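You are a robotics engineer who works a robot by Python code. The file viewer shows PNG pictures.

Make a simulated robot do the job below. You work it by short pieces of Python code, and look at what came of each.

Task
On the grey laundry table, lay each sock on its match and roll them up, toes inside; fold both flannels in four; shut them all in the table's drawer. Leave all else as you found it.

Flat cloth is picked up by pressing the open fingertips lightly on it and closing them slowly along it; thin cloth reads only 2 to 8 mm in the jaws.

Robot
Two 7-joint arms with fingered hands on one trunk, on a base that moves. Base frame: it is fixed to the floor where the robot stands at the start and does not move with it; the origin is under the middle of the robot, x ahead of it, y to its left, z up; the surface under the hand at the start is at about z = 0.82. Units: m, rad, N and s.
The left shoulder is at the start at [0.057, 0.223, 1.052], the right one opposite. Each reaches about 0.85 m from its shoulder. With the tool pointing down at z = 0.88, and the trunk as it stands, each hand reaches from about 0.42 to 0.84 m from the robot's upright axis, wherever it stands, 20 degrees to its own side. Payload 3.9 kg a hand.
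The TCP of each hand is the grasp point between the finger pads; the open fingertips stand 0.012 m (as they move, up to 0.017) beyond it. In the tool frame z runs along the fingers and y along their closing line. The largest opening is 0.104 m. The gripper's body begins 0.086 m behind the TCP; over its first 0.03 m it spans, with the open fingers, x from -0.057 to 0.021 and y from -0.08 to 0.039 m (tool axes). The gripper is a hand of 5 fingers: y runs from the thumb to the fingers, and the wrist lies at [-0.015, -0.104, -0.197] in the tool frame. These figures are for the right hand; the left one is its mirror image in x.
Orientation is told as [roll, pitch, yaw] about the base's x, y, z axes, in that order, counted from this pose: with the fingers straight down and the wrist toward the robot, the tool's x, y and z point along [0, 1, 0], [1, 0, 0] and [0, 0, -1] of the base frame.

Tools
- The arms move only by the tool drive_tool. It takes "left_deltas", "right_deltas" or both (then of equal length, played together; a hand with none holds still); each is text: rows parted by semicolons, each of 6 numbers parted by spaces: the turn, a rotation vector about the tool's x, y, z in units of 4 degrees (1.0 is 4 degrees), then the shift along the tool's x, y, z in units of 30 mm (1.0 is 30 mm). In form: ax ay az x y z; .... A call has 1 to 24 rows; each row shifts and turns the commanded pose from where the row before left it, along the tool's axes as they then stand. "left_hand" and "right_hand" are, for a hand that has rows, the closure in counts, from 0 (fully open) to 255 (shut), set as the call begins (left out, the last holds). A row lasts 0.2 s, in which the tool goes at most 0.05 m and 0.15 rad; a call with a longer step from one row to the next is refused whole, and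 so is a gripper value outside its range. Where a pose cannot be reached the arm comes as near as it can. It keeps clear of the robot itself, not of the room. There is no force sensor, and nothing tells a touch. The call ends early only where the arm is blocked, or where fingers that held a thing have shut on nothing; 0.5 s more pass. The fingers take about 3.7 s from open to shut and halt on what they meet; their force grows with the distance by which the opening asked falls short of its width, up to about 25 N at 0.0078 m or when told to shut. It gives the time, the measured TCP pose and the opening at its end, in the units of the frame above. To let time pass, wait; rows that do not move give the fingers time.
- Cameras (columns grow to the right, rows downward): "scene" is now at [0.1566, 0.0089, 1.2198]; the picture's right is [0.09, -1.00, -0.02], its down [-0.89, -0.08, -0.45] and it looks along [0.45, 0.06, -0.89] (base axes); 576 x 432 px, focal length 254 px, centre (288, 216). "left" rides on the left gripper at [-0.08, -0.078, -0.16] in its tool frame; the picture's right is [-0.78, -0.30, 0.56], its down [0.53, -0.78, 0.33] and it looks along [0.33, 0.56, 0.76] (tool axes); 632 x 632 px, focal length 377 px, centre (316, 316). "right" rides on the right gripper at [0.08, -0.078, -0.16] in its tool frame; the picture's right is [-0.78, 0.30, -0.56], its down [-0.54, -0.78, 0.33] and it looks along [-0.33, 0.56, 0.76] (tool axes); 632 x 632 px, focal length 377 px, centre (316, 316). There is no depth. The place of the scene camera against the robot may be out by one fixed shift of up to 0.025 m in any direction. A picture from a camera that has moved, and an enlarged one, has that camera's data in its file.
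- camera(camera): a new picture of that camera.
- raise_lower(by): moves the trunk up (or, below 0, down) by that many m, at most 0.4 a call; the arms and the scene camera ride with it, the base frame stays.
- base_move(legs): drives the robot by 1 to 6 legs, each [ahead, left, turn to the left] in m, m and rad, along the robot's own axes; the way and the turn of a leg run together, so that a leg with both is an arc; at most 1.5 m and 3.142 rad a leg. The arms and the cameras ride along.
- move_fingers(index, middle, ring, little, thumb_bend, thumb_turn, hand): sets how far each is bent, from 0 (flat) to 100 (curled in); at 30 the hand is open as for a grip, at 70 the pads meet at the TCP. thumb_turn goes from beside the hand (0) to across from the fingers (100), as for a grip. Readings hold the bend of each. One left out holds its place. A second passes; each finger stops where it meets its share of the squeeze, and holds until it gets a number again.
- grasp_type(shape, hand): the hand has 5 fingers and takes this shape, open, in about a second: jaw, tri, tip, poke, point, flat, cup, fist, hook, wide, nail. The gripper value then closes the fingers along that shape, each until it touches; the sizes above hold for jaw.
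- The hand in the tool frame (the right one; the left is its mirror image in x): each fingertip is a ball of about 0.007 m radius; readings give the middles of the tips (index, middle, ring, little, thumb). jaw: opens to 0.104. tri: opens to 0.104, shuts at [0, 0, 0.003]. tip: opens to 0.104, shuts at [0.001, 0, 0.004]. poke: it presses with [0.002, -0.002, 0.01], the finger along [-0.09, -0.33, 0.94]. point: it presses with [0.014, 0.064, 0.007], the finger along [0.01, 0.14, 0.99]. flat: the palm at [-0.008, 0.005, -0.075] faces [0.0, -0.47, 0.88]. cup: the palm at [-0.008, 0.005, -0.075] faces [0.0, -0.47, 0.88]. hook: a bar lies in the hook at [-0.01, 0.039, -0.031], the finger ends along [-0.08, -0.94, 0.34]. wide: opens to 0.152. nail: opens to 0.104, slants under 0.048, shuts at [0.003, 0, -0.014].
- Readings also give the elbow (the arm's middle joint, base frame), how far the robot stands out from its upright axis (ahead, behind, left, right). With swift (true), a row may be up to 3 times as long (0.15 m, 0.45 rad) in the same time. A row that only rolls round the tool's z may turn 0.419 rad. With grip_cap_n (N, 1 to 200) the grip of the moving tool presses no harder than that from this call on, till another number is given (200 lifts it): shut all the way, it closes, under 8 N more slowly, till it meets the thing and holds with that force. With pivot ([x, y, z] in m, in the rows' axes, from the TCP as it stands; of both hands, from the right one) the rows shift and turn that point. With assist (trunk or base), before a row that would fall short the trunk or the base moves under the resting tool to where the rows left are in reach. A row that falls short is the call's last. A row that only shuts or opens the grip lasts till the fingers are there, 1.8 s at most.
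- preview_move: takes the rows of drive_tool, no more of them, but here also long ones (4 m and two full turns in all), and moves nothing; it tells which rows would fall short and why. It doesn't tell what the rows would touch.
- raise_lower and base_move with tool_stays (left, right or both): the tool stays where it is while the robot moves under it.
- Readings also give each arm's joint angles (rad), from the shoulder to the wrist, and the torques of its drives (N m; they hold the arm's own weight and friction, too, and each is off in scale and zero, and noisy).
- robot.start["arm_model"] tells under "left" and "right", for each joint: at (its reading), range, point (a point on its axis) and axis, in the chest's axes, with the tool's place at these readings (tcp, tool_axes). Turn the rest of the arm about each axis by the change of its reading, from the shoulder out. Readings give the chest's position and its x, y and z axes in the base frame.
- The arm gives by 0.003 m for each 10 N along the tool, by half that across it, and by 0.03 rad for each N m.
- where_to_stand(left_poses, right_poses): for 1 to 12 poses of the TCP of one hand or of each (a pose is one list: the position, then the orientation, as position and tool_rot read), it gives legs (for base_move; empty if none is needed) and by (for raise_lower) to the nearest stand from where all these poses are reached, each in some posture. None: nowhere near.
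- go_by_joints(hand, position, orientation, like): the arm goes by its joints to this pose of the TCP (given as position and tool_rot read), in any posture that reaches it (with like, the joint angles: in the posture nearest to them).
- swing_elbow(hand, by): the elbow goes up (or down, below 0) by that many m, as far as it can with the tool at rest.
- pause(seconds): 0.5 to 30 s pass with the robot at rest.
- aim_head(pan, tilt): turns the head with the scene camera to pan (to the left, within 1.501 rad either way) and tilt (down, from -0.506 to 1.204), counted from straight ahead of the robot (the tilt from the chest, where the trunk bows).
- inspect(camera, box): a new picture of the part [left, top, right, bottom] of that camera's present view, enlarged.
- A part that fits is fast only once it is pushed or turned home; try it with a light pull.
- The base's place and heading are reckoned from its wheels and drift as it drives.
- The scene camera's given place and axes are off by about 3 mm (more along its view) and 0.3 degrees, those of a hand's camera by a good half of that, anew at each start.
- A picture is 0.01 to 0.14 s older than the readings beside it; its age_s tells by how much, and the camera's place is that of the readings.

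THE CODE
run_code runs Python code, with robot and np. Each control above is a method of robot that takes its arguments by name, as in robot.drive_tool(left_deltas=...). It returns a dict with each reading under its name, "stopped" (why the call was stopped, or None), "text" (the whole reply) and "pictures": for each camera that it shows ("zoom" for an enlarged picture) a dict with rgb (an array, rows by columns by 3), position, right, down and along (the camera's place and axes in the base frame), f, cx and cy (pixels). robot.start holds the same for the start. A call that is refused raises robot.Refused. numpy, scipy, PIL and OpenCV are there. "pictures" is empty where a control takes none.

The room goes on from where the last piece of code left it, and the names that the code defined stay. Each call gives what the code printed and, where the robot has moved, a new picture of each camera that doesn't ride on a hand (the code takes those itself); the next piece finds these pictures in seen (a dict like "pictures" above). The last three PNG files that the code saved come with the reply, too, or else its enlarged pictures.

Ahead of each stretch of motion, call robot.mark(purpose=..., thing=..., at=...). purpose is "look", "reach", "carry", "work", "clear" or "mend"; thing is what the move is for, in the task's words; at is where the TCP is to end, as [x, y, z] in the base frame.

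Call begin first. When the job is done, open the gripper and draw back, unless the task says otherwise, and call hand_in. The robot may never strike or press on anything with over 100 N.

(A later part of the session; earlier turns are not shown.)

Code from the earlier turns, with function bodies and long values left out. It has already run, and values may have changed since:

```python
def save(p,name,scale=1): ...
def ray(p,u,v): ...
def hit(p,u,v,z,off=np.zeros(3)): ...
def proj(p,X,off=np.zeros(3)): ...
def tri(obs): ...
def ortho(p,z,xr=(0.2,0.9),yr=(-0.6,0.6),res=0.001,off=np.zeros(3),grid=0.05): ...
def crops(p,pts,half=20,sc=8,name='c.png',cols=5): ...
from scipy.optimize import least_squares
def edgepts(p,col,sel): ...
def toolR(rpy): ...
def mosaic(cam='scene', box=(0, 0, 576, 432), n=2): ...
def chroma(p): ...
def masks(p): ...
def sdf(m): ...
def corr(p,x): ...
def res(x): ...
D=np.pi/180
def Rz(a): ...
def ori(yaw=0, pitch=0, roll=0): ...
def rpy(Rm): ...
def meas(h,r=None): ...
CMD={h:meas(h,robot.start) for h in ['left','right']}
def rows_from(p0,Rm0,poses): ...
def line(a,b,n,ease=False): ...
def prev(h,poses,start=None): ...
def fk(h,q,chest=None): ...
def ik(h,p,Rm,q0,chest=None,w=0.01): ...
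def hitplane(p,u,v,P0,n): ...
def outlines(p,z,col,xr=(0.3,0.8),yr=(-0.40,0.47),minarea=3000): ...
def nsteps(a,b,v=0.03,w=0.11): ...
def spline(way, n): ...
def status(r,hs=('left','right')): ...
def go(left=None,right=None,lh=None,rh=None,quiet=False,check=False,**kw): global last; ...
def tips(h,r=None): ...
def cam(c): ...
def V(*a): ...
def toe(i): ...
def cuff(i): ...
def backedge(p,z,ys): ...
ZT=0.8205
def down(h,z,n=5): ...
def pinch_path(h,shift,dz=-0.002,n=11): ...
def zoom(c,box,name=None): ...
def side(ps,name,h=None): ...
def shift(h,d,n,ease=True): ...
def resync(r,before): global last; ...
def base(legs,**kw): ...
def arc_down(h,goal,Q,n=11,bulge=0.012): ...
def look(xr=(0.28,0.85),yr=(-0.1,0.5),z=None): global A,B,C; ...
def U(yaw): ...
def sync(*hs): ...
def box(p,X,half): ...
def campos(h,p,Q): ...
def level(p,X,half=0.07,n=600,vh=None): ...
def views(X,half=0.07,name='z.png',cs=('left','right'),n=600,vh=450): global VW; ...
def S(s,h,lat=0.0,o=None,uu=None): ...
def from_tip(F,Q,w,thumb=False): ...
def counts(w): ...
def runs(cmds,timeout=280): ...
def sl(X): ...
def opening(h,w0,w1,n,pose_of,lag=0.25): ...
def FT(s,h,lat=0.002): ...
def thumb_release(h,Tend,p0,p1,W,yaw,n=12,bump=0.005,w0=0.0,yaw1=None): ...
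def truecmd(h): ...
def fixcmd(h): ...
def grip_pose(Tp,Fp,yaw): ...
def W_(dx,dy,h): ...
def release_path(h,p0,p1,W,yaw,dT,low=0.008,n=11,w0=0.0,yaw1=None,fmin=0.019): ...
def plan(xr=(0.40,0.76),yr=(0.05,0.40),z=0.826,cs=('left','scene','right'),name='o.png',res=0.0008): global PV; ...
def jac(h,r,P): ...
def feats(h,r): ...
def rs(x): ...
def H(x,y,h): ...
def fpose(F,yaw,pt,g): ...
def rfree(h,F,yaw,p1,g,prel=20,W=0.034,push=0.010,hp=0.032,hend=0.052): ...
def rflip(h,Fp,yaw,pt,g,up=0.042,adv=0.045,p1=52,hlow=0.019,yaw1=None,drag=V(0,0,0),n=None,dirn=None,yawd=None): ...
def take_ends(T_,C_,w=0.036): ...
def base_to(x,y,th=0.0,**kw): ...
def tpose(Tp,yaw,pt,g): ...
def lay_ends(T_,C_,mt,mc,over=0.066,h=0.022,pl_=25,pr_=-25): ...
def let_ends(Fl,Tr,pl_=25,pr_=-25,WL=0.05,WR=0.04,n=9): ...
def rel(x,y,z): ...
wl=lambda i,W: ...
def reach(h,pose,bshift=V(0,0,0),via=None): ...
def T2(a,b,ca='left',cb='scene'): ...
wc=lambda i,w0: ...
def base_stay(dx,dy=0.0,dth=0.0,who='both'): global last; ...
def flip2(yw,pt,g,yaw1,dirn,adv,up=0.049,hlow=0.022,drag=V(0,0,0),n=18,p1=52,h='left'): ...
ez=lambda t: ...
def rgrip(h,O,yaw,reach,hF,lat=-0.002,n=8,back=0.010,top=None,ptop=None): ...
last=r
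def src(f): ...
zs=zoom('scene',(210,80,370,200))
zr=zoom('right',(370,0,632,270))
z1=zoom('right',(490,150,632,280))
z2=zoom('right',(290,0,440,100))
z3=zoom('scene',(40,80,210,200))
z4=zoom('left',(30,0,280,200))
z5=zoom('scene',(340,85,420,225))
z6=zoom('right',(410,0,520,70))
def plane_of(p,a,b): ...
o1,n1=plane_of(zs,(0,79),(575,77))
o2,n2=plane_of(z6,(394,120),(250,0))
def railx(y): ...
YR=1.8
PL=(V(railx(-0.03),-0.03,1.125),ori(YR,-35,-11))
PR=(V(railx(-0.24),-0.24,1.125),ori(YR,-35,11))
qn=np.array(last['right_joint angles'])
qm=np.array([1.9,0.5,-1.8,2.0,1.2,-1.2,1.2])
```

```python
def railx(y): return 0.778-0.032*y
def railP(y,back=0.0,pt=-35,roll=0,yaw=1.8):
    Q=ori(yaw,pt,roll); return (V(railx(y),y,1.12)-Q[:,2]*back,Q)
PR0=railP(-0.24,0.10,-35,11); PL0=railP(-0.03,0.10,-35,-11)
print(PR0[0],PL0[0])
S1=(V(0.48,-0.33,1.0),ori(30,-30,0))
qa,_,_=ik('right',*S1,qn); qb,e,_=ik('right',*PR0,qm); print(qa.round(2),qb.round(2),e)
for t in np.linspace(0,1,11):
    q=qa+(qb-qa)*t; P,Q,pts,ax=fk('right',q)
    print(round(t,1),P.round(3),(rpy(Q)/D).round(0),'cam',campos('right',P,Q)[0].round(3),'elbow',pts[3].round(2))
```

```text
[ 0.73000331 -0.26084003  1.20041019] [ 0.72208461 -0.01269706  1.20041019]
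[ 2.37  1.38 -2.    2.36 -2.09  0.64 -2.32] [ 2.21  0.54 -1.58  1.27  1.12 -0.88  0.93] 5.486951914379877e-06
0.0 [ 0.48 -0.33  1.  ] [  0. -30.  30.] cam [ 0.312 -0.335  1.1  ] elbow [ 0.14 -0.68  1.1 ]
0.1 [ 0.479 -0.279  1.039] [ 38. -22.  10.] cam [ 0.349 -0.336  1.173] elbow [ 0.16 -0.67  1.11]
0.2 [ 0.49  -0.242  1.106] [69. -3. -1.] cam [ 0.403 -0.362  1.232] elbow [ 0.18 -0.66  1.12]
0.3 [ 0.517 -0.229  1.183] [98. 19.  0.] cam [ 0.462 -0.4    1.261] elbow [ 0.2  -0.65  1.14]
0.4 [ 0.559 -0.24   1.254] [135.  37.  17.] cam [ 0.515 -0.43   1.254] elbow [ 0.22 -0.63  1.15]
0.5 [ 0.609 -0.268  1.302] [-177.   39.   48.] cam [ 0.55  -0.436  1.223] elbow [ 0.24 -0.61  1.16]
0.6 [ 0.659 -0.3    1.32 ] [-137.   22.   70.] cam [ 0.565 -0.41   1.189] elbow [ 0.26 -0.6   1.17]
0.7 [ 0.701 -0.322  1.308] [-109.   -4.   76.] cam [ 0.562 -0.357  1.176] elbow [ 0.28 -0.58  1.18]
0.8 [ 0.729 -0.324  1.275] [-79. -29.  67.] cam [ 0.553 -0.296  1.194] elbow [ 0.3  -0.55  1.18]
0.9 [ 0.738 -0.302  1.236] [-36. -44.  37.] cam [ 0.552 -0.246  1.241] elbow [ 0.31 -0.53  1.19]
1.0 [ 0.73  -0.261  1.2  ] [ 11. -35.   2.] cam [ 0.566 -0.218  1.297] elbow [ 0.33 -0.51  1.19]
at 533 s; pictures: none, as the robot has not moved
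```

```python
PL0=railP(-0.028,0.075,-35,-11); PR0=railP(-0.240,0.075,-35,11)
robot.mark(purpose='reach',thing='red flannel',at=[float(v) for v in PL0[0]])
Lp=spline([CMD['left'],(V(0.59,0.11,1.02),ori(32,-16,-3)),(V(0.655,0.03,1.17),ori(10,-30,-8)),PL0],14)
Rp=spline([CMD['right'],(V(0.46,-0.32,0.98),ori(35,-28,0))],7)
Rp=[CMD['right']]*0+line(CMD['right'],(V(0.48,-0.32,1.0),ori(32,-29,0)),14,True)
go(left=Lp,right=Rp,lh=counts(0.06),rh=counts(0.06),check=True)
qb,e,_=ik('right',*PR0,qm)
r=robot.go_by_joints(hand='right',position=[float(v) for v in PR0[0]],orientation=[float(v) for v in rpy(PR0[1])],like=[float(v) for v in qb])
last=r; print(r['stopped']); CMD['right']=PR0; status(r)
pl=cam('left'); pr=cam('right'); side([pl,pr],'h.png')
```

```text
left pos [ 0.736  -0.0154  1.1808] err mm [-0.2 -0.4  0.5] rot err deg 0.12 rpy [-11.  -35.1   1.8] w 0.0589 bend [47.0, 47.0, 47.0, 47.0, 48.0, 99.0] q [2.365, 0.463, -1.902, 1.274, 1.169, -0.749, 1.155] tq [18.44, -2.32, 6.11, -4.58, -0.62, 0.64, 0.03]
right pos [ 0.4797 -0.3203  1.0003] err mm [-0.3 -0.3  0.3] rot err deg 0.35 rpy [  0.2 -29.3  31.8] w 0.0589 bend [47.0, 47.0, 47.0, 47.0, 47.0, 100.0] q [2.356, 1.356, -1.962, 2.354, -2.035, 0.641, -2.354] tq [9.81, -5.45, 4.49, -3.21, -0.51, -0.72, 0.18]
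None
left pos [ 0.7359 -0.0148  1.1803] err mm [-0.3  0.2 -0. ] rot err deg 0.03 rpy [-11.  -35.    1.8] w 0.0589 bend [47.0, 47.0, 47.0, 47.0, 48.0, 99.0] q [2.368, 0.466, -1.904, 1.283, 1.166, -0.752, 1.162] tq [18.45, -1.9, 5.94, -4.3, -0.71, 0.7, 0.09]
right pos [ 0.7445 -0.2557  1.1801] err mm [ 0.6 -0.1 -0.2] rot err deg 0.24 rpy [ 11.2 -35.    1.9] w 0.0589 bend [47.0, 47.0, 47.0, 47.0, 47.0, 100.0] q [2.234, 0.527, -1.682, 1.255, 1.136, -0.799, 0.983] tq [22.53, -0.63, 5.0, -3.69, -0.46, 0.74, 0.09]
at 542 s; pictures: scene, h.png
```

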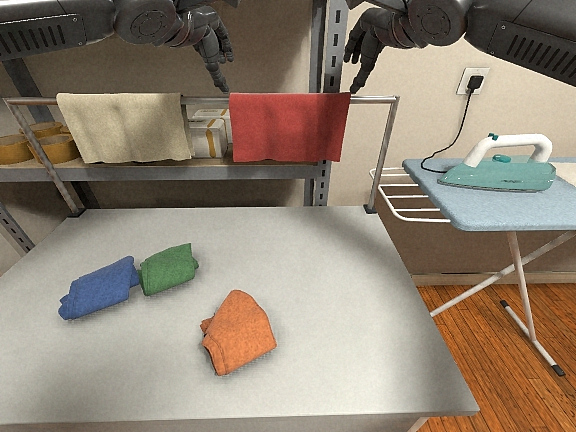

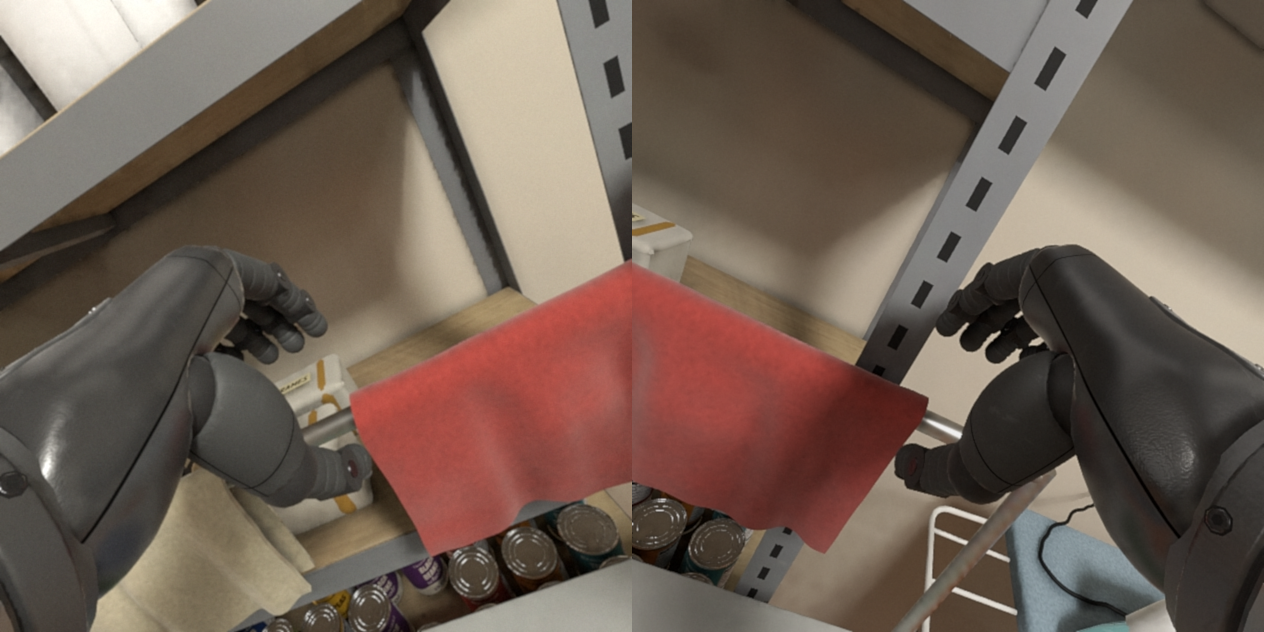

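```python
zl=zoom('left',(290,370,400,480)); zr=zoom('right',(240,370,350,480)); side([zl,zr],'h.png')
zs=zoom('scene',(190,60,390,170)); save(zs,'zs.png')
for nm,z,y in (('l',zl,0.0),('r',zr,-0.275)):
    print(nm,proj(z,V(railx(y),y,1.12)),proj(z,V(railx(y),y+(0.02 if nm=='l' else -0.015),1.12)))
```

```text
l [334.54850105 319.9833036 ] [186.33158025 384.6790818 ]
r [312.20376605 347.79845284] [422.81821312 401.67056314]
at 542 s; pictures: h.png, zs.png
```

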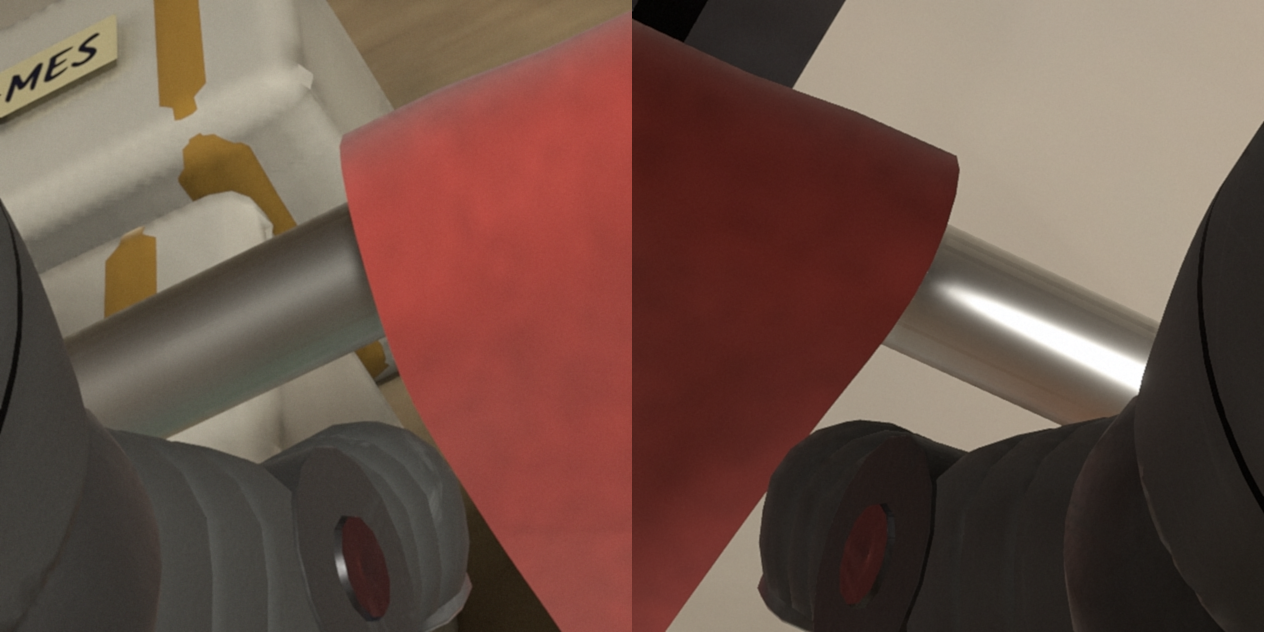

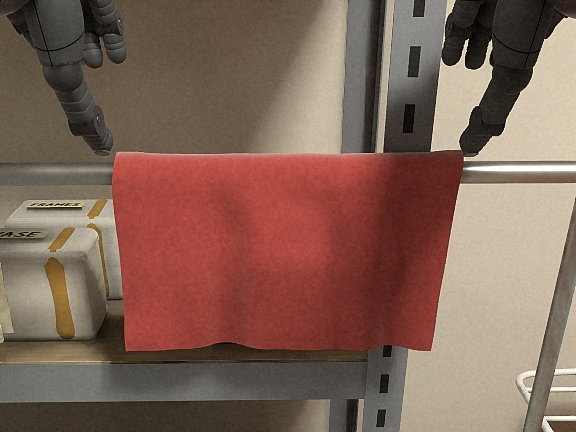

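```python
def mid_plane(p,a1,b1,a2,b2):
    o,n1=plane_of(p,a1,b1); _,n2=plane_of(p,a2,b2)
    if n1@n2<0:n2=-n2
    n=n1+n2; return o,n/np.linalg.norm(n),np.arccos(n1@n2)
oL,nL,aL=mid_plane(zl,(70,337),(345,202),(170,441),(380,337))
oR,nR,aR=mid_plane(zr,(315,226),(527,322),(250,343),(440,425))
oS,nS=plane_of(zs,(0,174),(575,172))
# use points rather than line direction for short segments
rays=[ray(zl,250,324),ray(zr,400,335),ray(z6,330,67),ray(zs,20,174),ray(zs,100,174),ray(zs,480,172),ray(zs,570,172)]
def res(x):
    P0=V(x[0],0,x[1]); d=V(x[2],1,x[3]); d/=np.linalg.norm(d); out=[]
    for o,r_ in rays:
        n=np.cross(d,r_); n/=np.linalg.norm(n); out.append(n@(o-P0))
    return np.r_[out,(x[2]+0.032)*0.3,x[3]*0.3]
o=least_squares(res,[0.778,1.12,-0.032,0]); print(o.x,(o.fun*1000).round(1))
RX0,RZ0,RS,_=o.x
print('dia',aL*np.linalg.norm((oL-V(RX0,oL[1],RZ0))),aR*np.linalg.norm((oR-V(RX0+0.006,oR[1],RZ0))))
print('left corner',tri([ray(zl,344,140),ray(zs,116,153)]),'right corner',tri([ray(zr,326,158),ray(zs,462,152)]))
print(tips('left')[4],hitplane(zs,106,150,tips('left')[4],V(1,0,0)),tips('right')[4],hitplane(zs,470,150,tips('right')[4],V(1,0,0)))
```

```text
[ 7.85329532e-01  1.11838397e+00 -3.49518759e-02  3.09023297e-04] [-0.5 -2.  -2.4  1.3  1.5  0.8  0.9 -0.9  0.1]
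dia 0.015412828021087528 0.01594011181740243
left corner (array([ 0.79729049, -0.00546873,  1.12907045]), [np.float64(0.0020029826111953608), np.float64(0.00200298261119546)]) right corner (array([ 0.81089518, -0.26937736,  1.12849871]), [np.float64(0.00030799652907940577), np.float64(0.0003079965290793151)])
[ 0.70594179 -0.0166564   1.15602431] [ 0.70594179 -0.01773499  1.14863019] [ 0.71462    -0.25573154  1.15580361] [ 0.71462    -0.25409287  1.1480475 ]
at 542 s; pictures: none, as the robot has not moved
```

```python
def railx(y): return 0.784-0.033*y
def railP(y,back=0.0,pt=-35,roll=0,yaw=1.8):
    Q=ori(yaw,pt,roll); return (V(railx(y),y,1.119)-Q[:,2]*back,Q)
GL=railP(-0.030,0.001,-35,-11); GR=railP(-0.243,0.001,-35,11)
robot.mark(purpose='reach',thing='red flannel',at=[float(v) for v in GL[0]])
go(left=line(CMD['left'],GL,7,True),right=line(CMD['right'],GR,7,True),lh=counts(0.048),rh=counts(0.048),check=True)
pl=cam('left'); pr=cam('right')
zl=zoom('left',(230,290,450,510)); zr=zoom('right',(182,290,402,510)); side([zl,zr],'h.png')
```

```text
left pos [ 0.784  -0.0302  1.1202] err mm [-0.4 -0.4  0.4] rot err deg 0.03 rpy [-11.  -35.    1.8] w 0.0481 bend [52.0, 52.0, 51.0, 52.0, 50.0, 100.0] q [2.227, 0.368, -1.932, 1.129, 1.075, -0.642, 1.213] tq [20.85, -1.49, 5.91, -4.38, -0.58, 0.67, 0.03]
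right pos [ 0.7909 -0.2454  1.1204] err mm [-0.6 -2.2  0.6] rot err deg 0.36 rpy [ 11.4 -35.1   1.5] w 0.0479 bend [52.0, 52.0, 51.0, 51.0, 51.0, 100.0] q [2.098, 0.443, -1.689, 1.115, 1.04, -0.684, 1.007] tq [24.77, -1.74, 4.5, -2.02, -0.43, 0.96, 0.18]
at 545 s; pictures: scene, h.png
```

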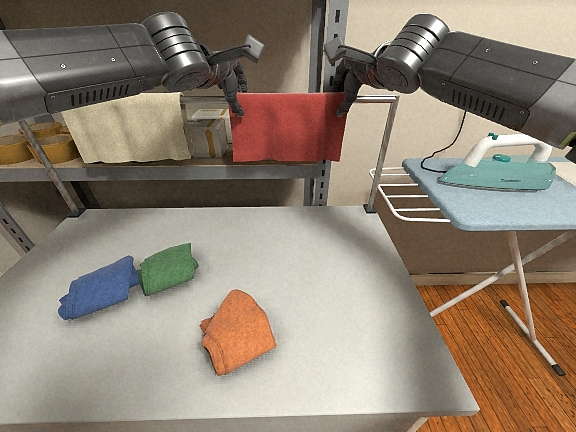

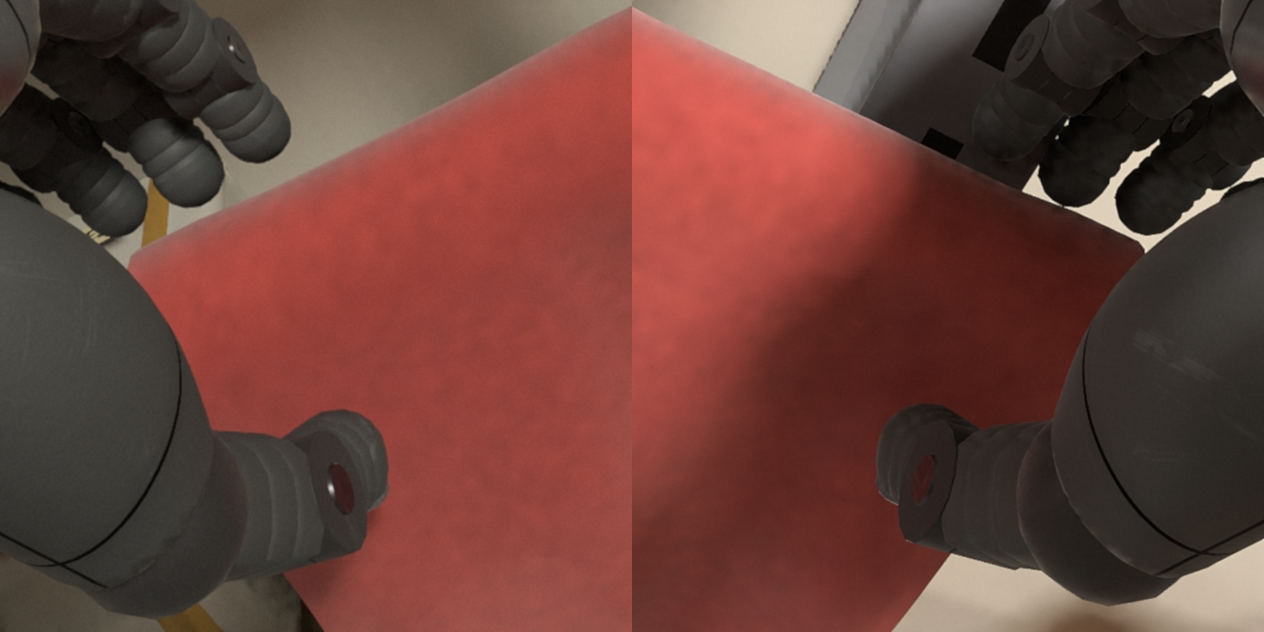

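```python
robot.mark(purpose='work',thing='red flannel',at=[float(v) for v in GL[0]])
r=go(left=[GL]*7,right=[GR]*7,lh=255,rh=255,grip_cap_n=5)
print(r['time_s'])
for h in CMD: print(np.array(r[h+'_fingertips']).round(4).tolist())
zl=zoom('left',(230,290,450,510)); zr=zoom('right',(182,290,402,510)); side([zl,zr],'h.png')
zs=zoom('scene',(190,60,390,170)); save(zs,'zs.png')
```

```text
left pos [ 0.7849 -0.0287  1.1216] err mm [0.5 1.1 1.8] rot err deg 0.2 rpy [-11.  -35.2   1.7] w 0.0135 bend [62.0, 62.0, 65.0, 69.0, 66.0, 100.0] q [2.231, 0.372, -1.93, 1.134, 1.073, -0.642, 1.213] tq [18.99, -1.33, 5.1, -3.18, -0.24, 0.29, 0.09]
right pos [ 0.7932 -0.2437  1.1218] err mm [ 1.7 -0.5  2. ] rot err deg 0.37 rpy [ 11.  -35.2   2.1] w 0.0118 bend [62.0, 62.0, 63.0, 68.0, 64.0, 100.0] q [2.101, 0.44, -1.688, 1.107, 1.052, -0.679, 0.99] tq [22.0, -0.96, 3.91, -0.51, 0.25, -0.05, 0.2]
547.9
[[-0.0067, 0.0172, 0.0047], [0.0113, 0.0164, 0.0053], [0.0278, 0.0141, 0.0001], [0.043, 0.0111, -0.0125], [0.0003, -0.018, 0.0041]]
[[0.0057, 0.0165, 0.0052], [-0.0114, 0.0157, 0.0061], [-0.0273, 0.0148, 0.002], [-0.0423, 0.0107, -0.0121], [0.0008, -0.0175, 0.004]]
at 548 s; pictures: scene, h.png, zs.png
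```

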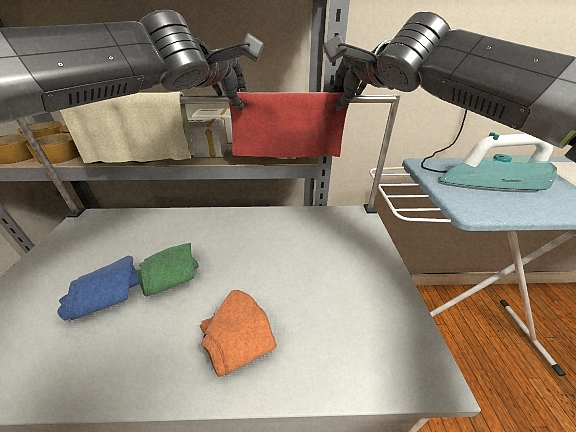

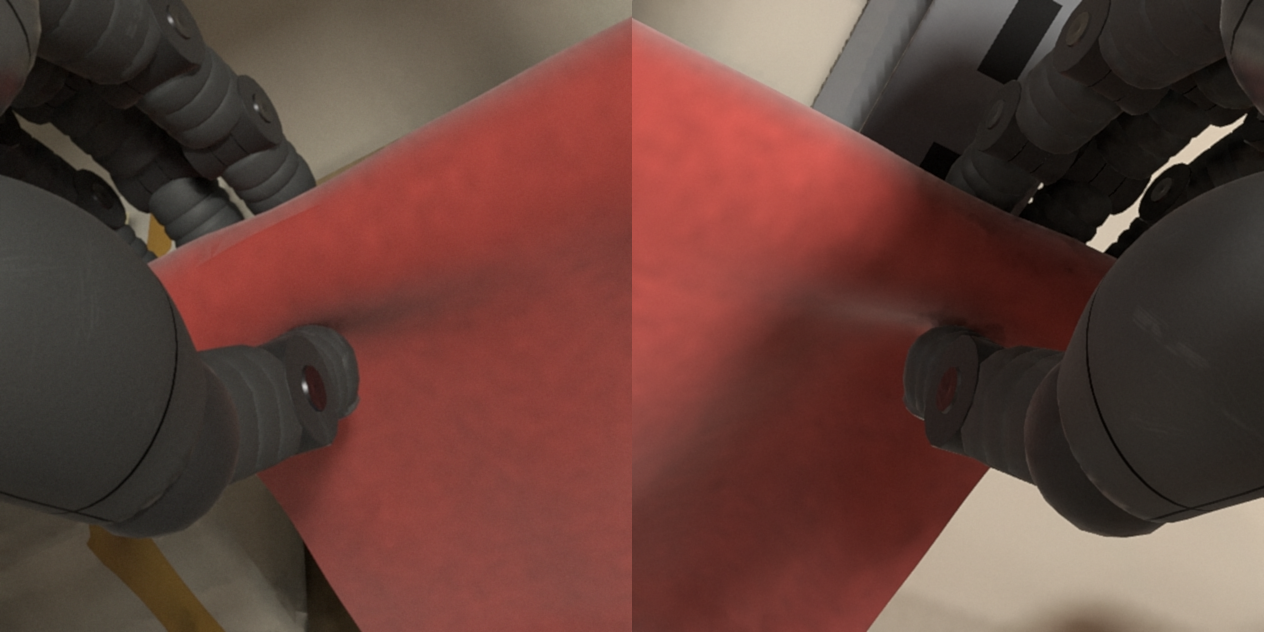

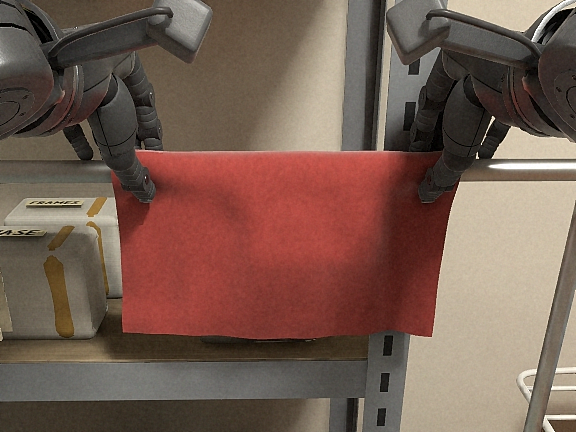

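```python
def upP(G,d): return (G[0]-G[1][:,2]*d,G[1])
ds=np.r_[np.linspace(0.002,0.018,11),0.020,0.022,0.024]
def upv(G,d): return (G[0]+V(-np.sin(35*D),0,np.cos(35*D))*d,G[1])
robot.mark(purpose='work',thing='red flannel',at=[float(v) for v in upv(GL,0.024)[0]])
r=go(left=[upv(GL,d) for d in ds],right=[upv(GR,d) for d in ds],lh=255,rh=255,grip_cap_n=5)
for h in CMD: print(np.array(r[h+'_fingertips']).round(4).tolist())
zl=zoom('left',(230,290,450,510)); zr=zoom('right',(182,290,402,510)); side([zl,zr],'h.png')
zs=zoom('scene',(190,60,390,170)); save(zs,'zs.png')
```

```text
left pos [ 0.7695 -0.0297  1.1398] err mm [-1.2  0.1  0.3] rot err deg 0.03 rpy [-11.  -35.    1.8] w 0.0112 bend [68.0, 67.0, 66.0, 70.0, 66.0, 100.0] q [2.262, 0.393, -1.915, 1.18, 1.089, -0.684, 1.208] tq [20.3, -1.65, 6.0, -4.04, -0.76, 0.59, 0.09]
right pos [ 0.7777 -0.2435  1.1401] err mm [ 0.  -0.3  0.6] rot err deg 0.29 rpy [ 11.2 -35.    1.9] w 0.0072 bend [70.0, 69.0, 67.0, 70.0, 66.0, 100.0] q [2.14, 0.459, -1.695, 1.154, 1.072, -0.717, 1.004] tq [24.82, -0.38, 4.64, -3.16, -0.49, 0.59, 0.12]
[[-0.0055, 0.0111, 0.0035], [0.0105, 0.0117, 0.0041], [0.028, 0.0133, -0.0002], [0.0433, 0.0102, -0.0125], [-0.0007, -0.0092, 0.0019]]
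[[0.0056, 0.0092, 0.0041], [-0.0118, 0.0089, 0.0032], [-0.0261, 0.0116, 0.0001], [-0.0421, 0.0097, -0.0117], [-0.0002, -0.0105, 0.0019]]
at 553 s; pictures: scene, h.png, zs.png
```

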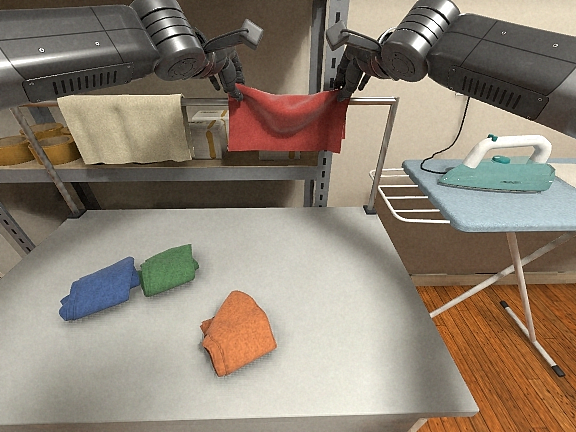

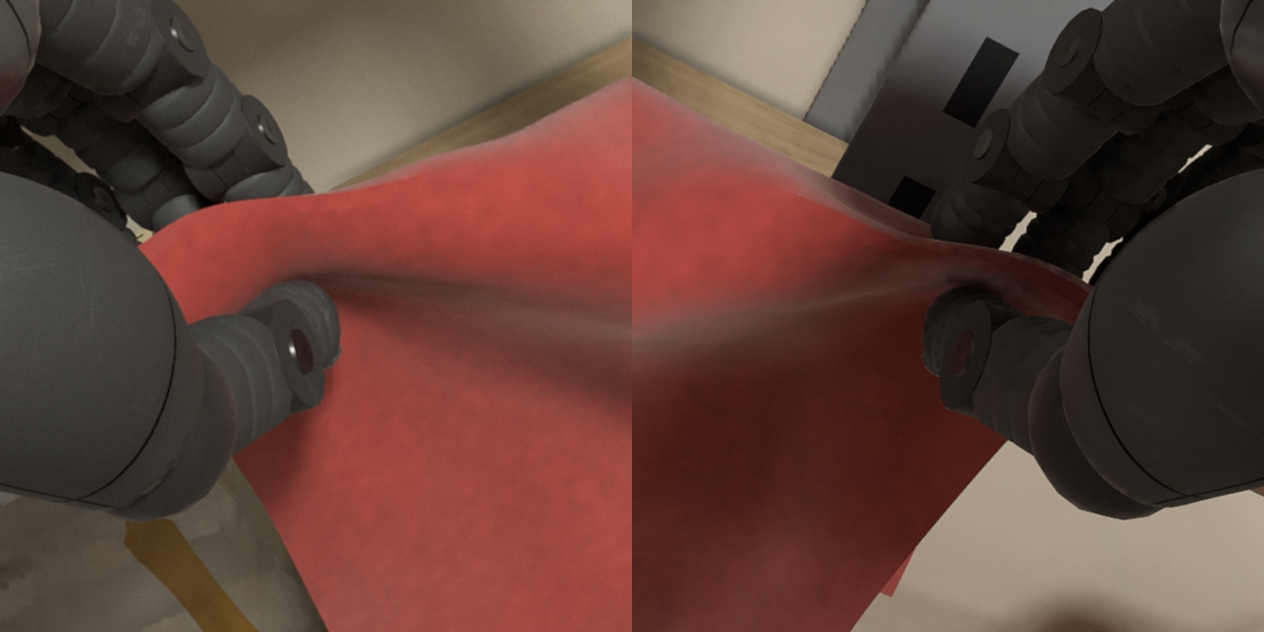

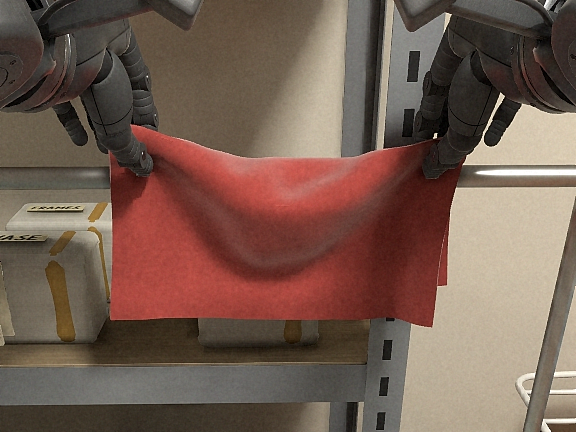

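```python
Pl,Pr=CMD['left'],CMD['right']
def both(dl,spread,pt=-35):
    return (Pl[0]+V(*dl)+V(0,spread,0),ori(1.8,pt,-11)),(Pr[0]+V(*dl)-V(0,spread,0),ori(1.8,pt,11))
W=[both((-0.012,0,0.02),0.001),both((-0.045,-0.004,0.07),0.003,-30),both((-0.095,-0.01,0.085),0.003,-28),both((-0.135,-0.02,0.03),0.003,-25),both((-0.135,-0.03,-0.10),0.003,-22)]
robot.mark(purpose='carry',thing='red flannel',at=[float(v) for v in W[-1][0][0]])
Lp=[Pl]+spline([Pl]+[w[0] for w in W],21); Rp=[Pr]+spline([Pr]+[w[1] for w in W],21)
r=go(left=Lp,right=Rp,lh=255,rh=255,grip_cap_n=20,check=True)
for h in CMD: print(np.array(r[h+'_fingertips']).round(4).tolist())
pl=cam('left'); pr=cam('right'); side([pl,pr],'h.png')
zs=zoom('scene',(200,100,420,265)); save(zs,'zs.png')
```

```text
left pos [ 0.6343 -0.0569  1.0402] err mm [-1.4 -0.1  0.7] rot err deg 0.21 rpy [-10.9 -22.2   1.7] w 0.0056 bend [68.0, 69.0, 70.0, 70.0, 68.0, 100.0] q [2.339, 0.545, -1.976, 1.766, 1.035, -0.937, 1.559] tq [17.01, -1.08, 6.41, -4.18, -0.8, 0.27, 0.03]
right pos [ 0.6423 -0.2771  1.0394] err mm [-0.4 -0.9 -0.1] rot err deg 0.24 rpy [ 10.8 -21.9   1.7] w 0.0 bend [68.0, 69.0, 70.0, 70.0, 69.0, 100.0] q [2.154, 0.792, -1.738, 1.785, 1.04, -0.962, 1.243] tq [20.4, -1.52, 5.58, -3.43, -0.64, 0.35, 0.12]
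[[-0.0054, 0.0102, 0.0038], [0.0108, 0.009, 0.0033], [0.0269, 0.0104, -0.001], [0.0433, 0.0102, -0.0125], [-0.0013, -0.0062, 0.0021]]
[[0.002, 0.0059, 0.0055], [-0.0127, 0.008, 0.0057], [-0.0269, 0.0108, -0.0013], [-0.0432, 0.0091, -0.0126], [-0.0068, -0.0072, 0.0022]]
at 559 s; pictures: scene, h.png, zs.png
```

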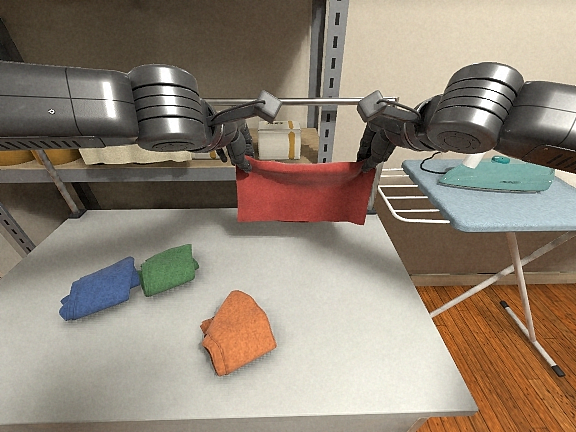

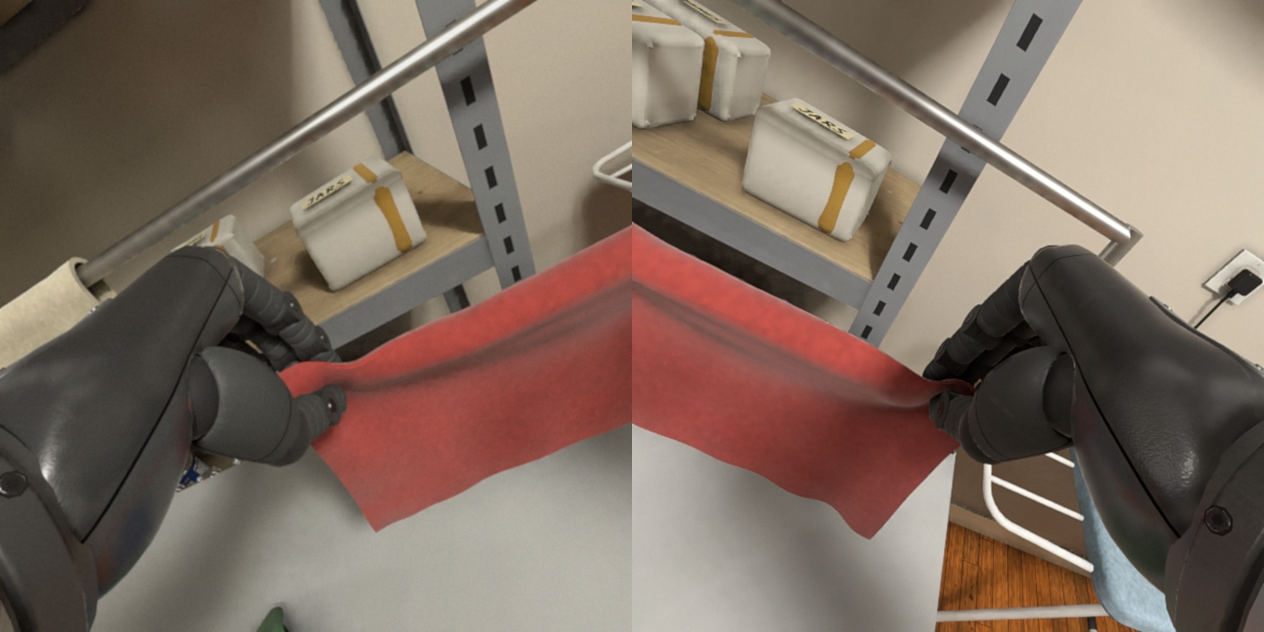

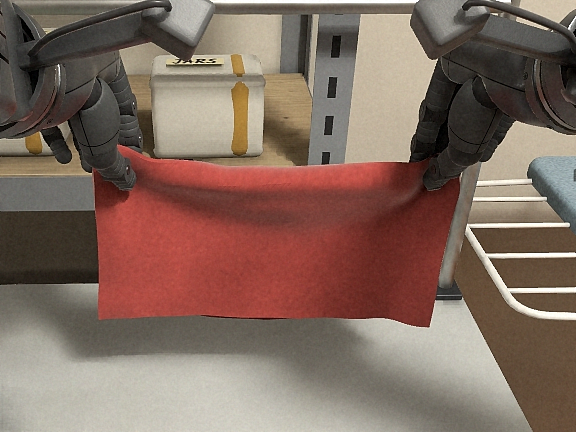

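```python
zl=zoom('left',(250,320,450,540)); zr=zoom('right',(182,320,402,545)); side([zl,zr],'h.png')
pl=cam('left'); pr=cam('right')
print('HL',tri([ray(pl,376,531),ray(zs,100,320)]),'HR',tri([ray(pr,868-632,539),ray(zs,429,327)]))
z7=zoom('scene',(330,140,400,235)); save(z7,'z7.png')
```

```text
HL (array([ 0.62101292, -0.02616602,  0.90989786]), [np.float64(0.00030952683581273246), np.float64(0.00030952683581283216)]) HR (array([ 0.62216951, -0.29780947,  0.90555334]), [np.float64(7.32945591503083e-05), np.float64(7.329455915015092e-05)])
at 559 s; pictures: h.png, z7.png
```

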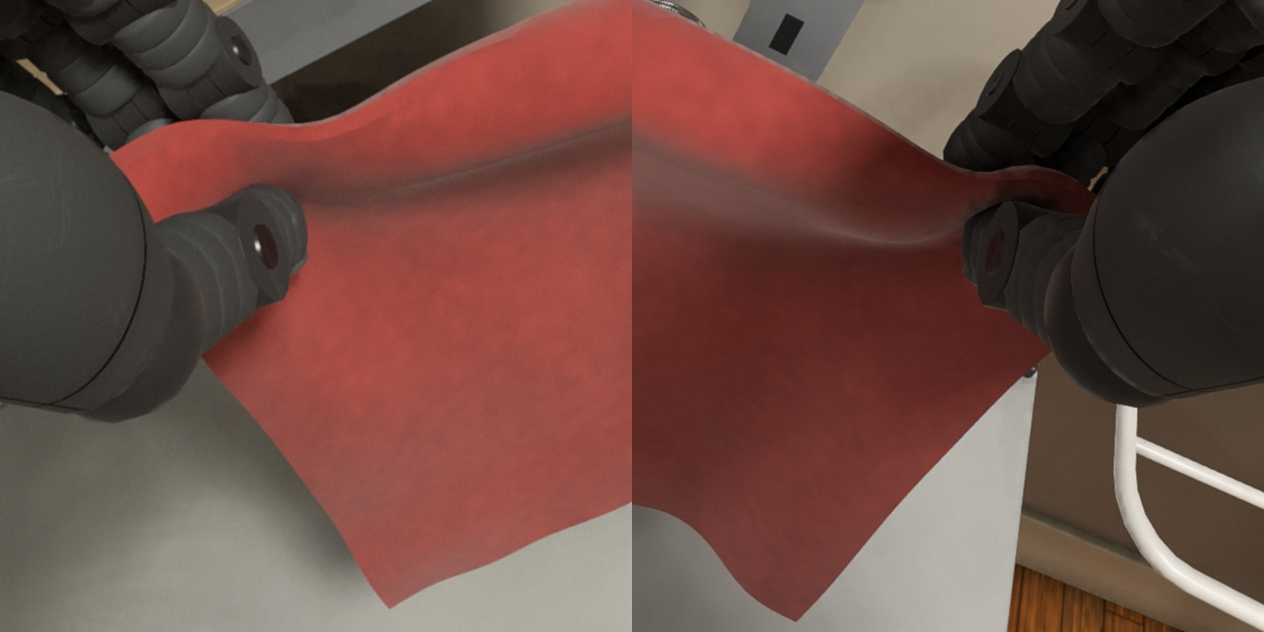

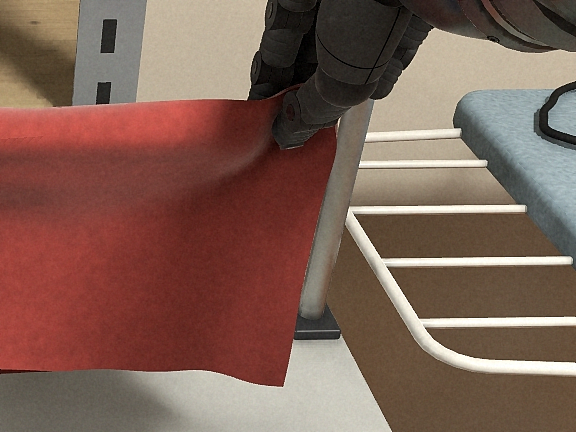

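```python
sep=np.linalg.norm(CMD['left'][0]-CMD['right'][0]); print(sep)
def pair(x,y,z,pt,yaw=1.8,s=None,roll=11):
    s=s or sep; v=V(-np.sin(yaw*D),np.cos(yaw*D),0)*s/2
    return (V(x,y,z)+v,ori(yaw,pt,-roll)),(V(x,y,z)-v,ori(yaw,pt,roll))
YC=-0.205
W1=[pair(0.69,-0.19,1.01,-24),pair(0.722,YC,0.978,-28)]
W2=[pair(0.69,YC,0.952,-32),pair(0.645,YC,0.922,-32),pair(0.60,YC,0.885,-32),pair(0.568,YC,0.855,-32),pair(0.552,YC,ZT+0.018,-32)]
Lp=spline([CMD['left']]+[w[0] for w in W1],7)+spline([W1[-1][0]]+[w[0] for w in W2],13)
Rp=spline([CMD['right']]+[w[1] for w in W1],7)+spline([W1[-1][1]]+[w[1] for w in W2],13)
robot.mark(purpose='work',thing='red flannel',at=[float(v) for v in Lp[-1][0]])
r=go(left=Lp,right=Rp,check=True)
pl=cam('left'); pr=cam('right'); side([pl,pr],'h.png')
zs=zoom('scene',(220,190,460,370)); save(zs,'zs.png')
```

```text
0.21949438987693692
left pos [ 0.5475 -0.0952  0.8399] err mm [-1.1  0.1  1.4] rot err deg 0.16 rpy [-11.1 -31.9   1.8] w 0.0054 bend [68.0, 68.0, 70.0, 70.0, 68.0, 100.0] q [1.887, 0.461, -2.108, 2.133, 0.155, -1.374, 2.178] tq [16.24, 0.03, 5.41, -0.93, -0.92, -0.35, 0.01]
right pos [ 0.5546 -0.3161  0.8391] err mm [-0.8 -1.4  0.6] rot err deg 0.13 rpy [ 11.1 -31.9   1.7] w 0.0 bend [68.0, 68.0, 70.0, 70.0, 69.0, 100.0] q [1.552, 1.093, -1.749, 2.218, 0.003, -0.949, 1.763] tq [14.36, 1.67, 4.24, 0.75, -0.63, -0.12, 0.05]
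at 564 s; pictures: scene, h.png, zs.png
```

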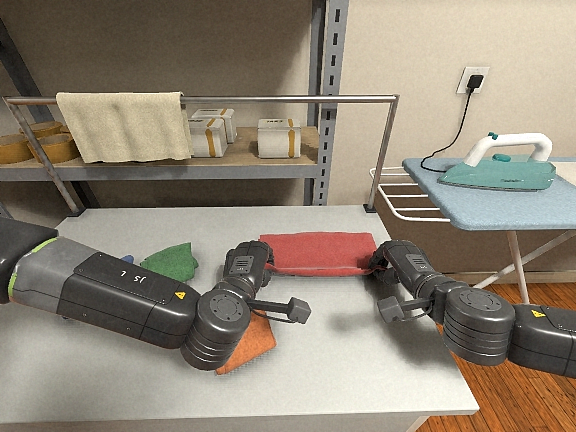

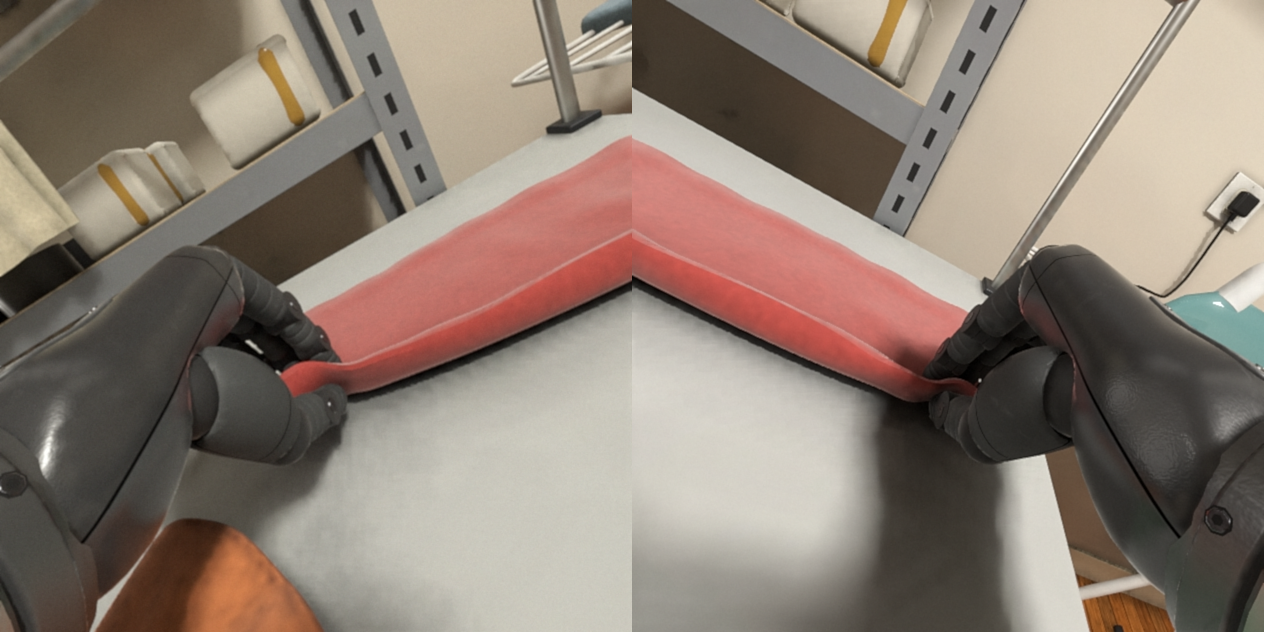

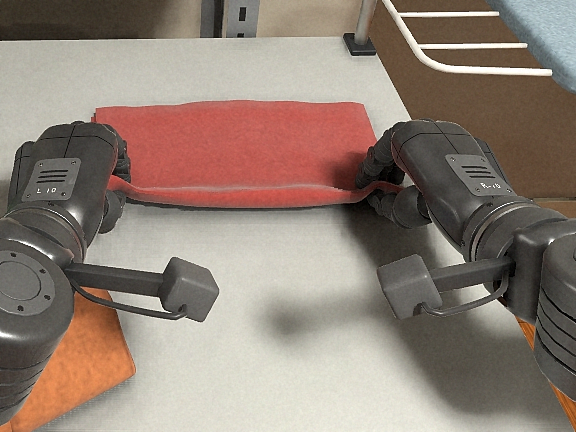

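```python
def prev2(Ws,n=3):
    Lp=[];Rp=[];a,b=CMD['left'],CMD['right']
    for l,r_ in Ws:
        Lp+=line(a,l,n);Rp+=line(b,r_,n);a,b=l,r_
    t=robot.preview_move(left_deltas=rows_from(*CMD['left'],Lp[:24]),right_deltas=rows_from(*CMD['right'],Rp[:24]))['text']
    return t[:700]
def duo(x,y,z,lean=0,far='right',s=0.095,yl=-88,yr=92):
    # lean>0: tops lean toward +y
    k=1 if far=='right' else -1
    return (V(x-k*s/2,y,z),ori(yl,-lean)),(V(x+k*s/2,y,z),ori(yr,lean))
for far in ('right','left'):
    k=1 if far=='right' else -1
    mid=((V(0.58-k*0.03,-0.11,0.92),ori(-45,-10)),(V(0.58+k*0.03,-0.30,0.92),ori(45,-10)))
    print(far,prev2([mid,duo(0.61,YC,0.90,0,far),duo(0.61,YC,0.832,0,far),duo(0.58,-0.24,0.97,0,far),duo(0.41,-0.36,0.94,5,far),duo(0.41,-0.24,0.84,25,far)],4))
```

```text
right every row is in reach
left fingertips at the last pose, as now bent (base frame): [[0.357, -0.251, 0.842], [0.373, -0.251, 0.842], [0.389, -0.248, 0.846], [0.405, -0.242, 0.857], [0.36, -0.235, 0.836]]
right fingertips at the last pose, as now bent (base frame): [[0.455, -0.238, 0.834], [0.47, -0.235, 0.833], [0.484, -0.231, 0.837], [0.499, -0.226, 0.849], [0.464, -0.248, 0.842]]
left left hand would fall short: row 8, 9, 10, 11, 12 (row 8: the arm is stretched; short by 0.004 m and 0.017 rad; another posture of the arm reaches the last pose; with assist the robot looks for a place from which the rows are in reach)
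left fingertips at the last pose, as now bent (base frame): [[0.452, -0.251, 0.842], [0.468, -0.25, 0.842], [0.484, -0.248, 0.846], [0.5, -0.242, 0.857], [0.455, -0.235, 0.836]]
right fingertips at the last pose, as now bent (base frame): [[0.36, -0.238, 0.834], [0.375, -0.235, 0.833], [0.388, -0.231, 0.837], [0.404, -0.226, 0.849], [0.369, -0.248, 0.842]]
at 564 s; pictures: scene
```

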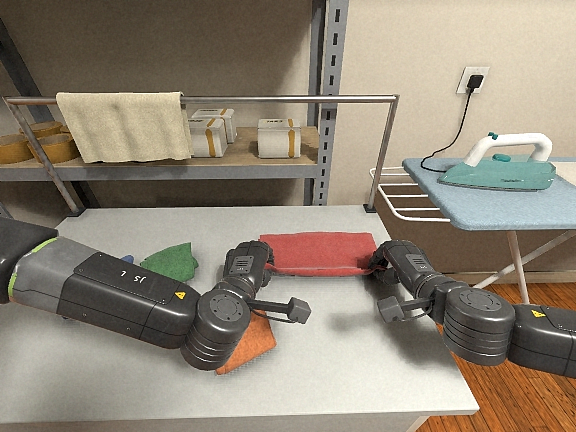

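```python
def thumb_pose(T,Q,w): return (T+Q@V(0,w/2+0.007,-0.003),Q)
def rel_rail(h,s,n=8,back=0.026,pt0=-32,pt1=-26,yaw=1.8):
    p,Q=CMD[h]; T0_=p-Q@V(0,0.007,-0.003); P=[]
    for i in range(1,n+1):
        t=i/n; w=max(0,0.028*(0.2*i-0.1)); Q=ori(yaw,pt0+(pt1-pt0)*t,s*11)
        T=T0_-U(yaw)*back*max(0,(t-0.15)/0.85)**1.3; T[2]=T0_[2]+(ZT+0.0105-T0_[2])*min(1,t*3)+0.004*max(0,t-0.7)/0.3
        P.append(thumb_pose(T,Q,w))
    return P
Lp=rel_rail('left',-1); Rp=rel_rail('right',1)
EL=(V(0.545,-0.085,0.925),ori(-35,-8,0)); ER=(V(0.585,-0.335,0.925),ori(40,-8,0))
Lp+=spline([Lp[-1],(Lp[-1][0]+V(-0.004,0,0.03),ori(-6,-20,-8)),EL],9); Rp+=spline([Rp[-1],(Rp[-1][0]+V(-0.002,0,0.03),ori(10,-20,8)),ER],9)
robot.mark(purpose='clear',thing='red flannel',at=[float(v) for v in EL[0]])
r=go(left=Lp,right=Rp,lh=counts(0.08),rh=counts(0.08),check=True)
plan(xr=(0.45,0.78),yr=(-0.40,-0.02),z=0.826,res=0.0008)
zs=zoom('scene',(220,190,460,370)); save(zs,'zs.png')
pl=cam('left'); pr=cam('right'); side([pl,pr],'h.png')
```

```text
left pos [ 0.5448 -0.0852  0.9264] err mm [-0.2 -0.2  1.4] rot err deg 0.21 rpy [  0.   -7.8 -35. ] w 0.0796 bend [39.0, 39.0, 39.0, 39.0, 40.0, 99.0] q [2.344, 0.555, -2.164, 1.909, 1.351, -0.585, 0.929] tq [16.32, -1.22, 6.33, -3.56, -0.51, 0.55, 0.13]
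right pos [ 0.5843 -0.3361  0.9254] err mm [-0.7 -1.1  0.4] rot err deg 0.2 rpy [ 0.2 -8.  39.9] w 0.079 bend [39.0, 39.0, 39.0, 40.0, 40.0, 98.0] q [2.061, 0.997, -1.84, 1.749, 1.702, -0.763, 0.063] tq [19.02, -1.62, 5.37, -2.3, -0.12, 0.79, 0.24]
at 568 s; pictures: scene, o.png, zs.png, h.png
```

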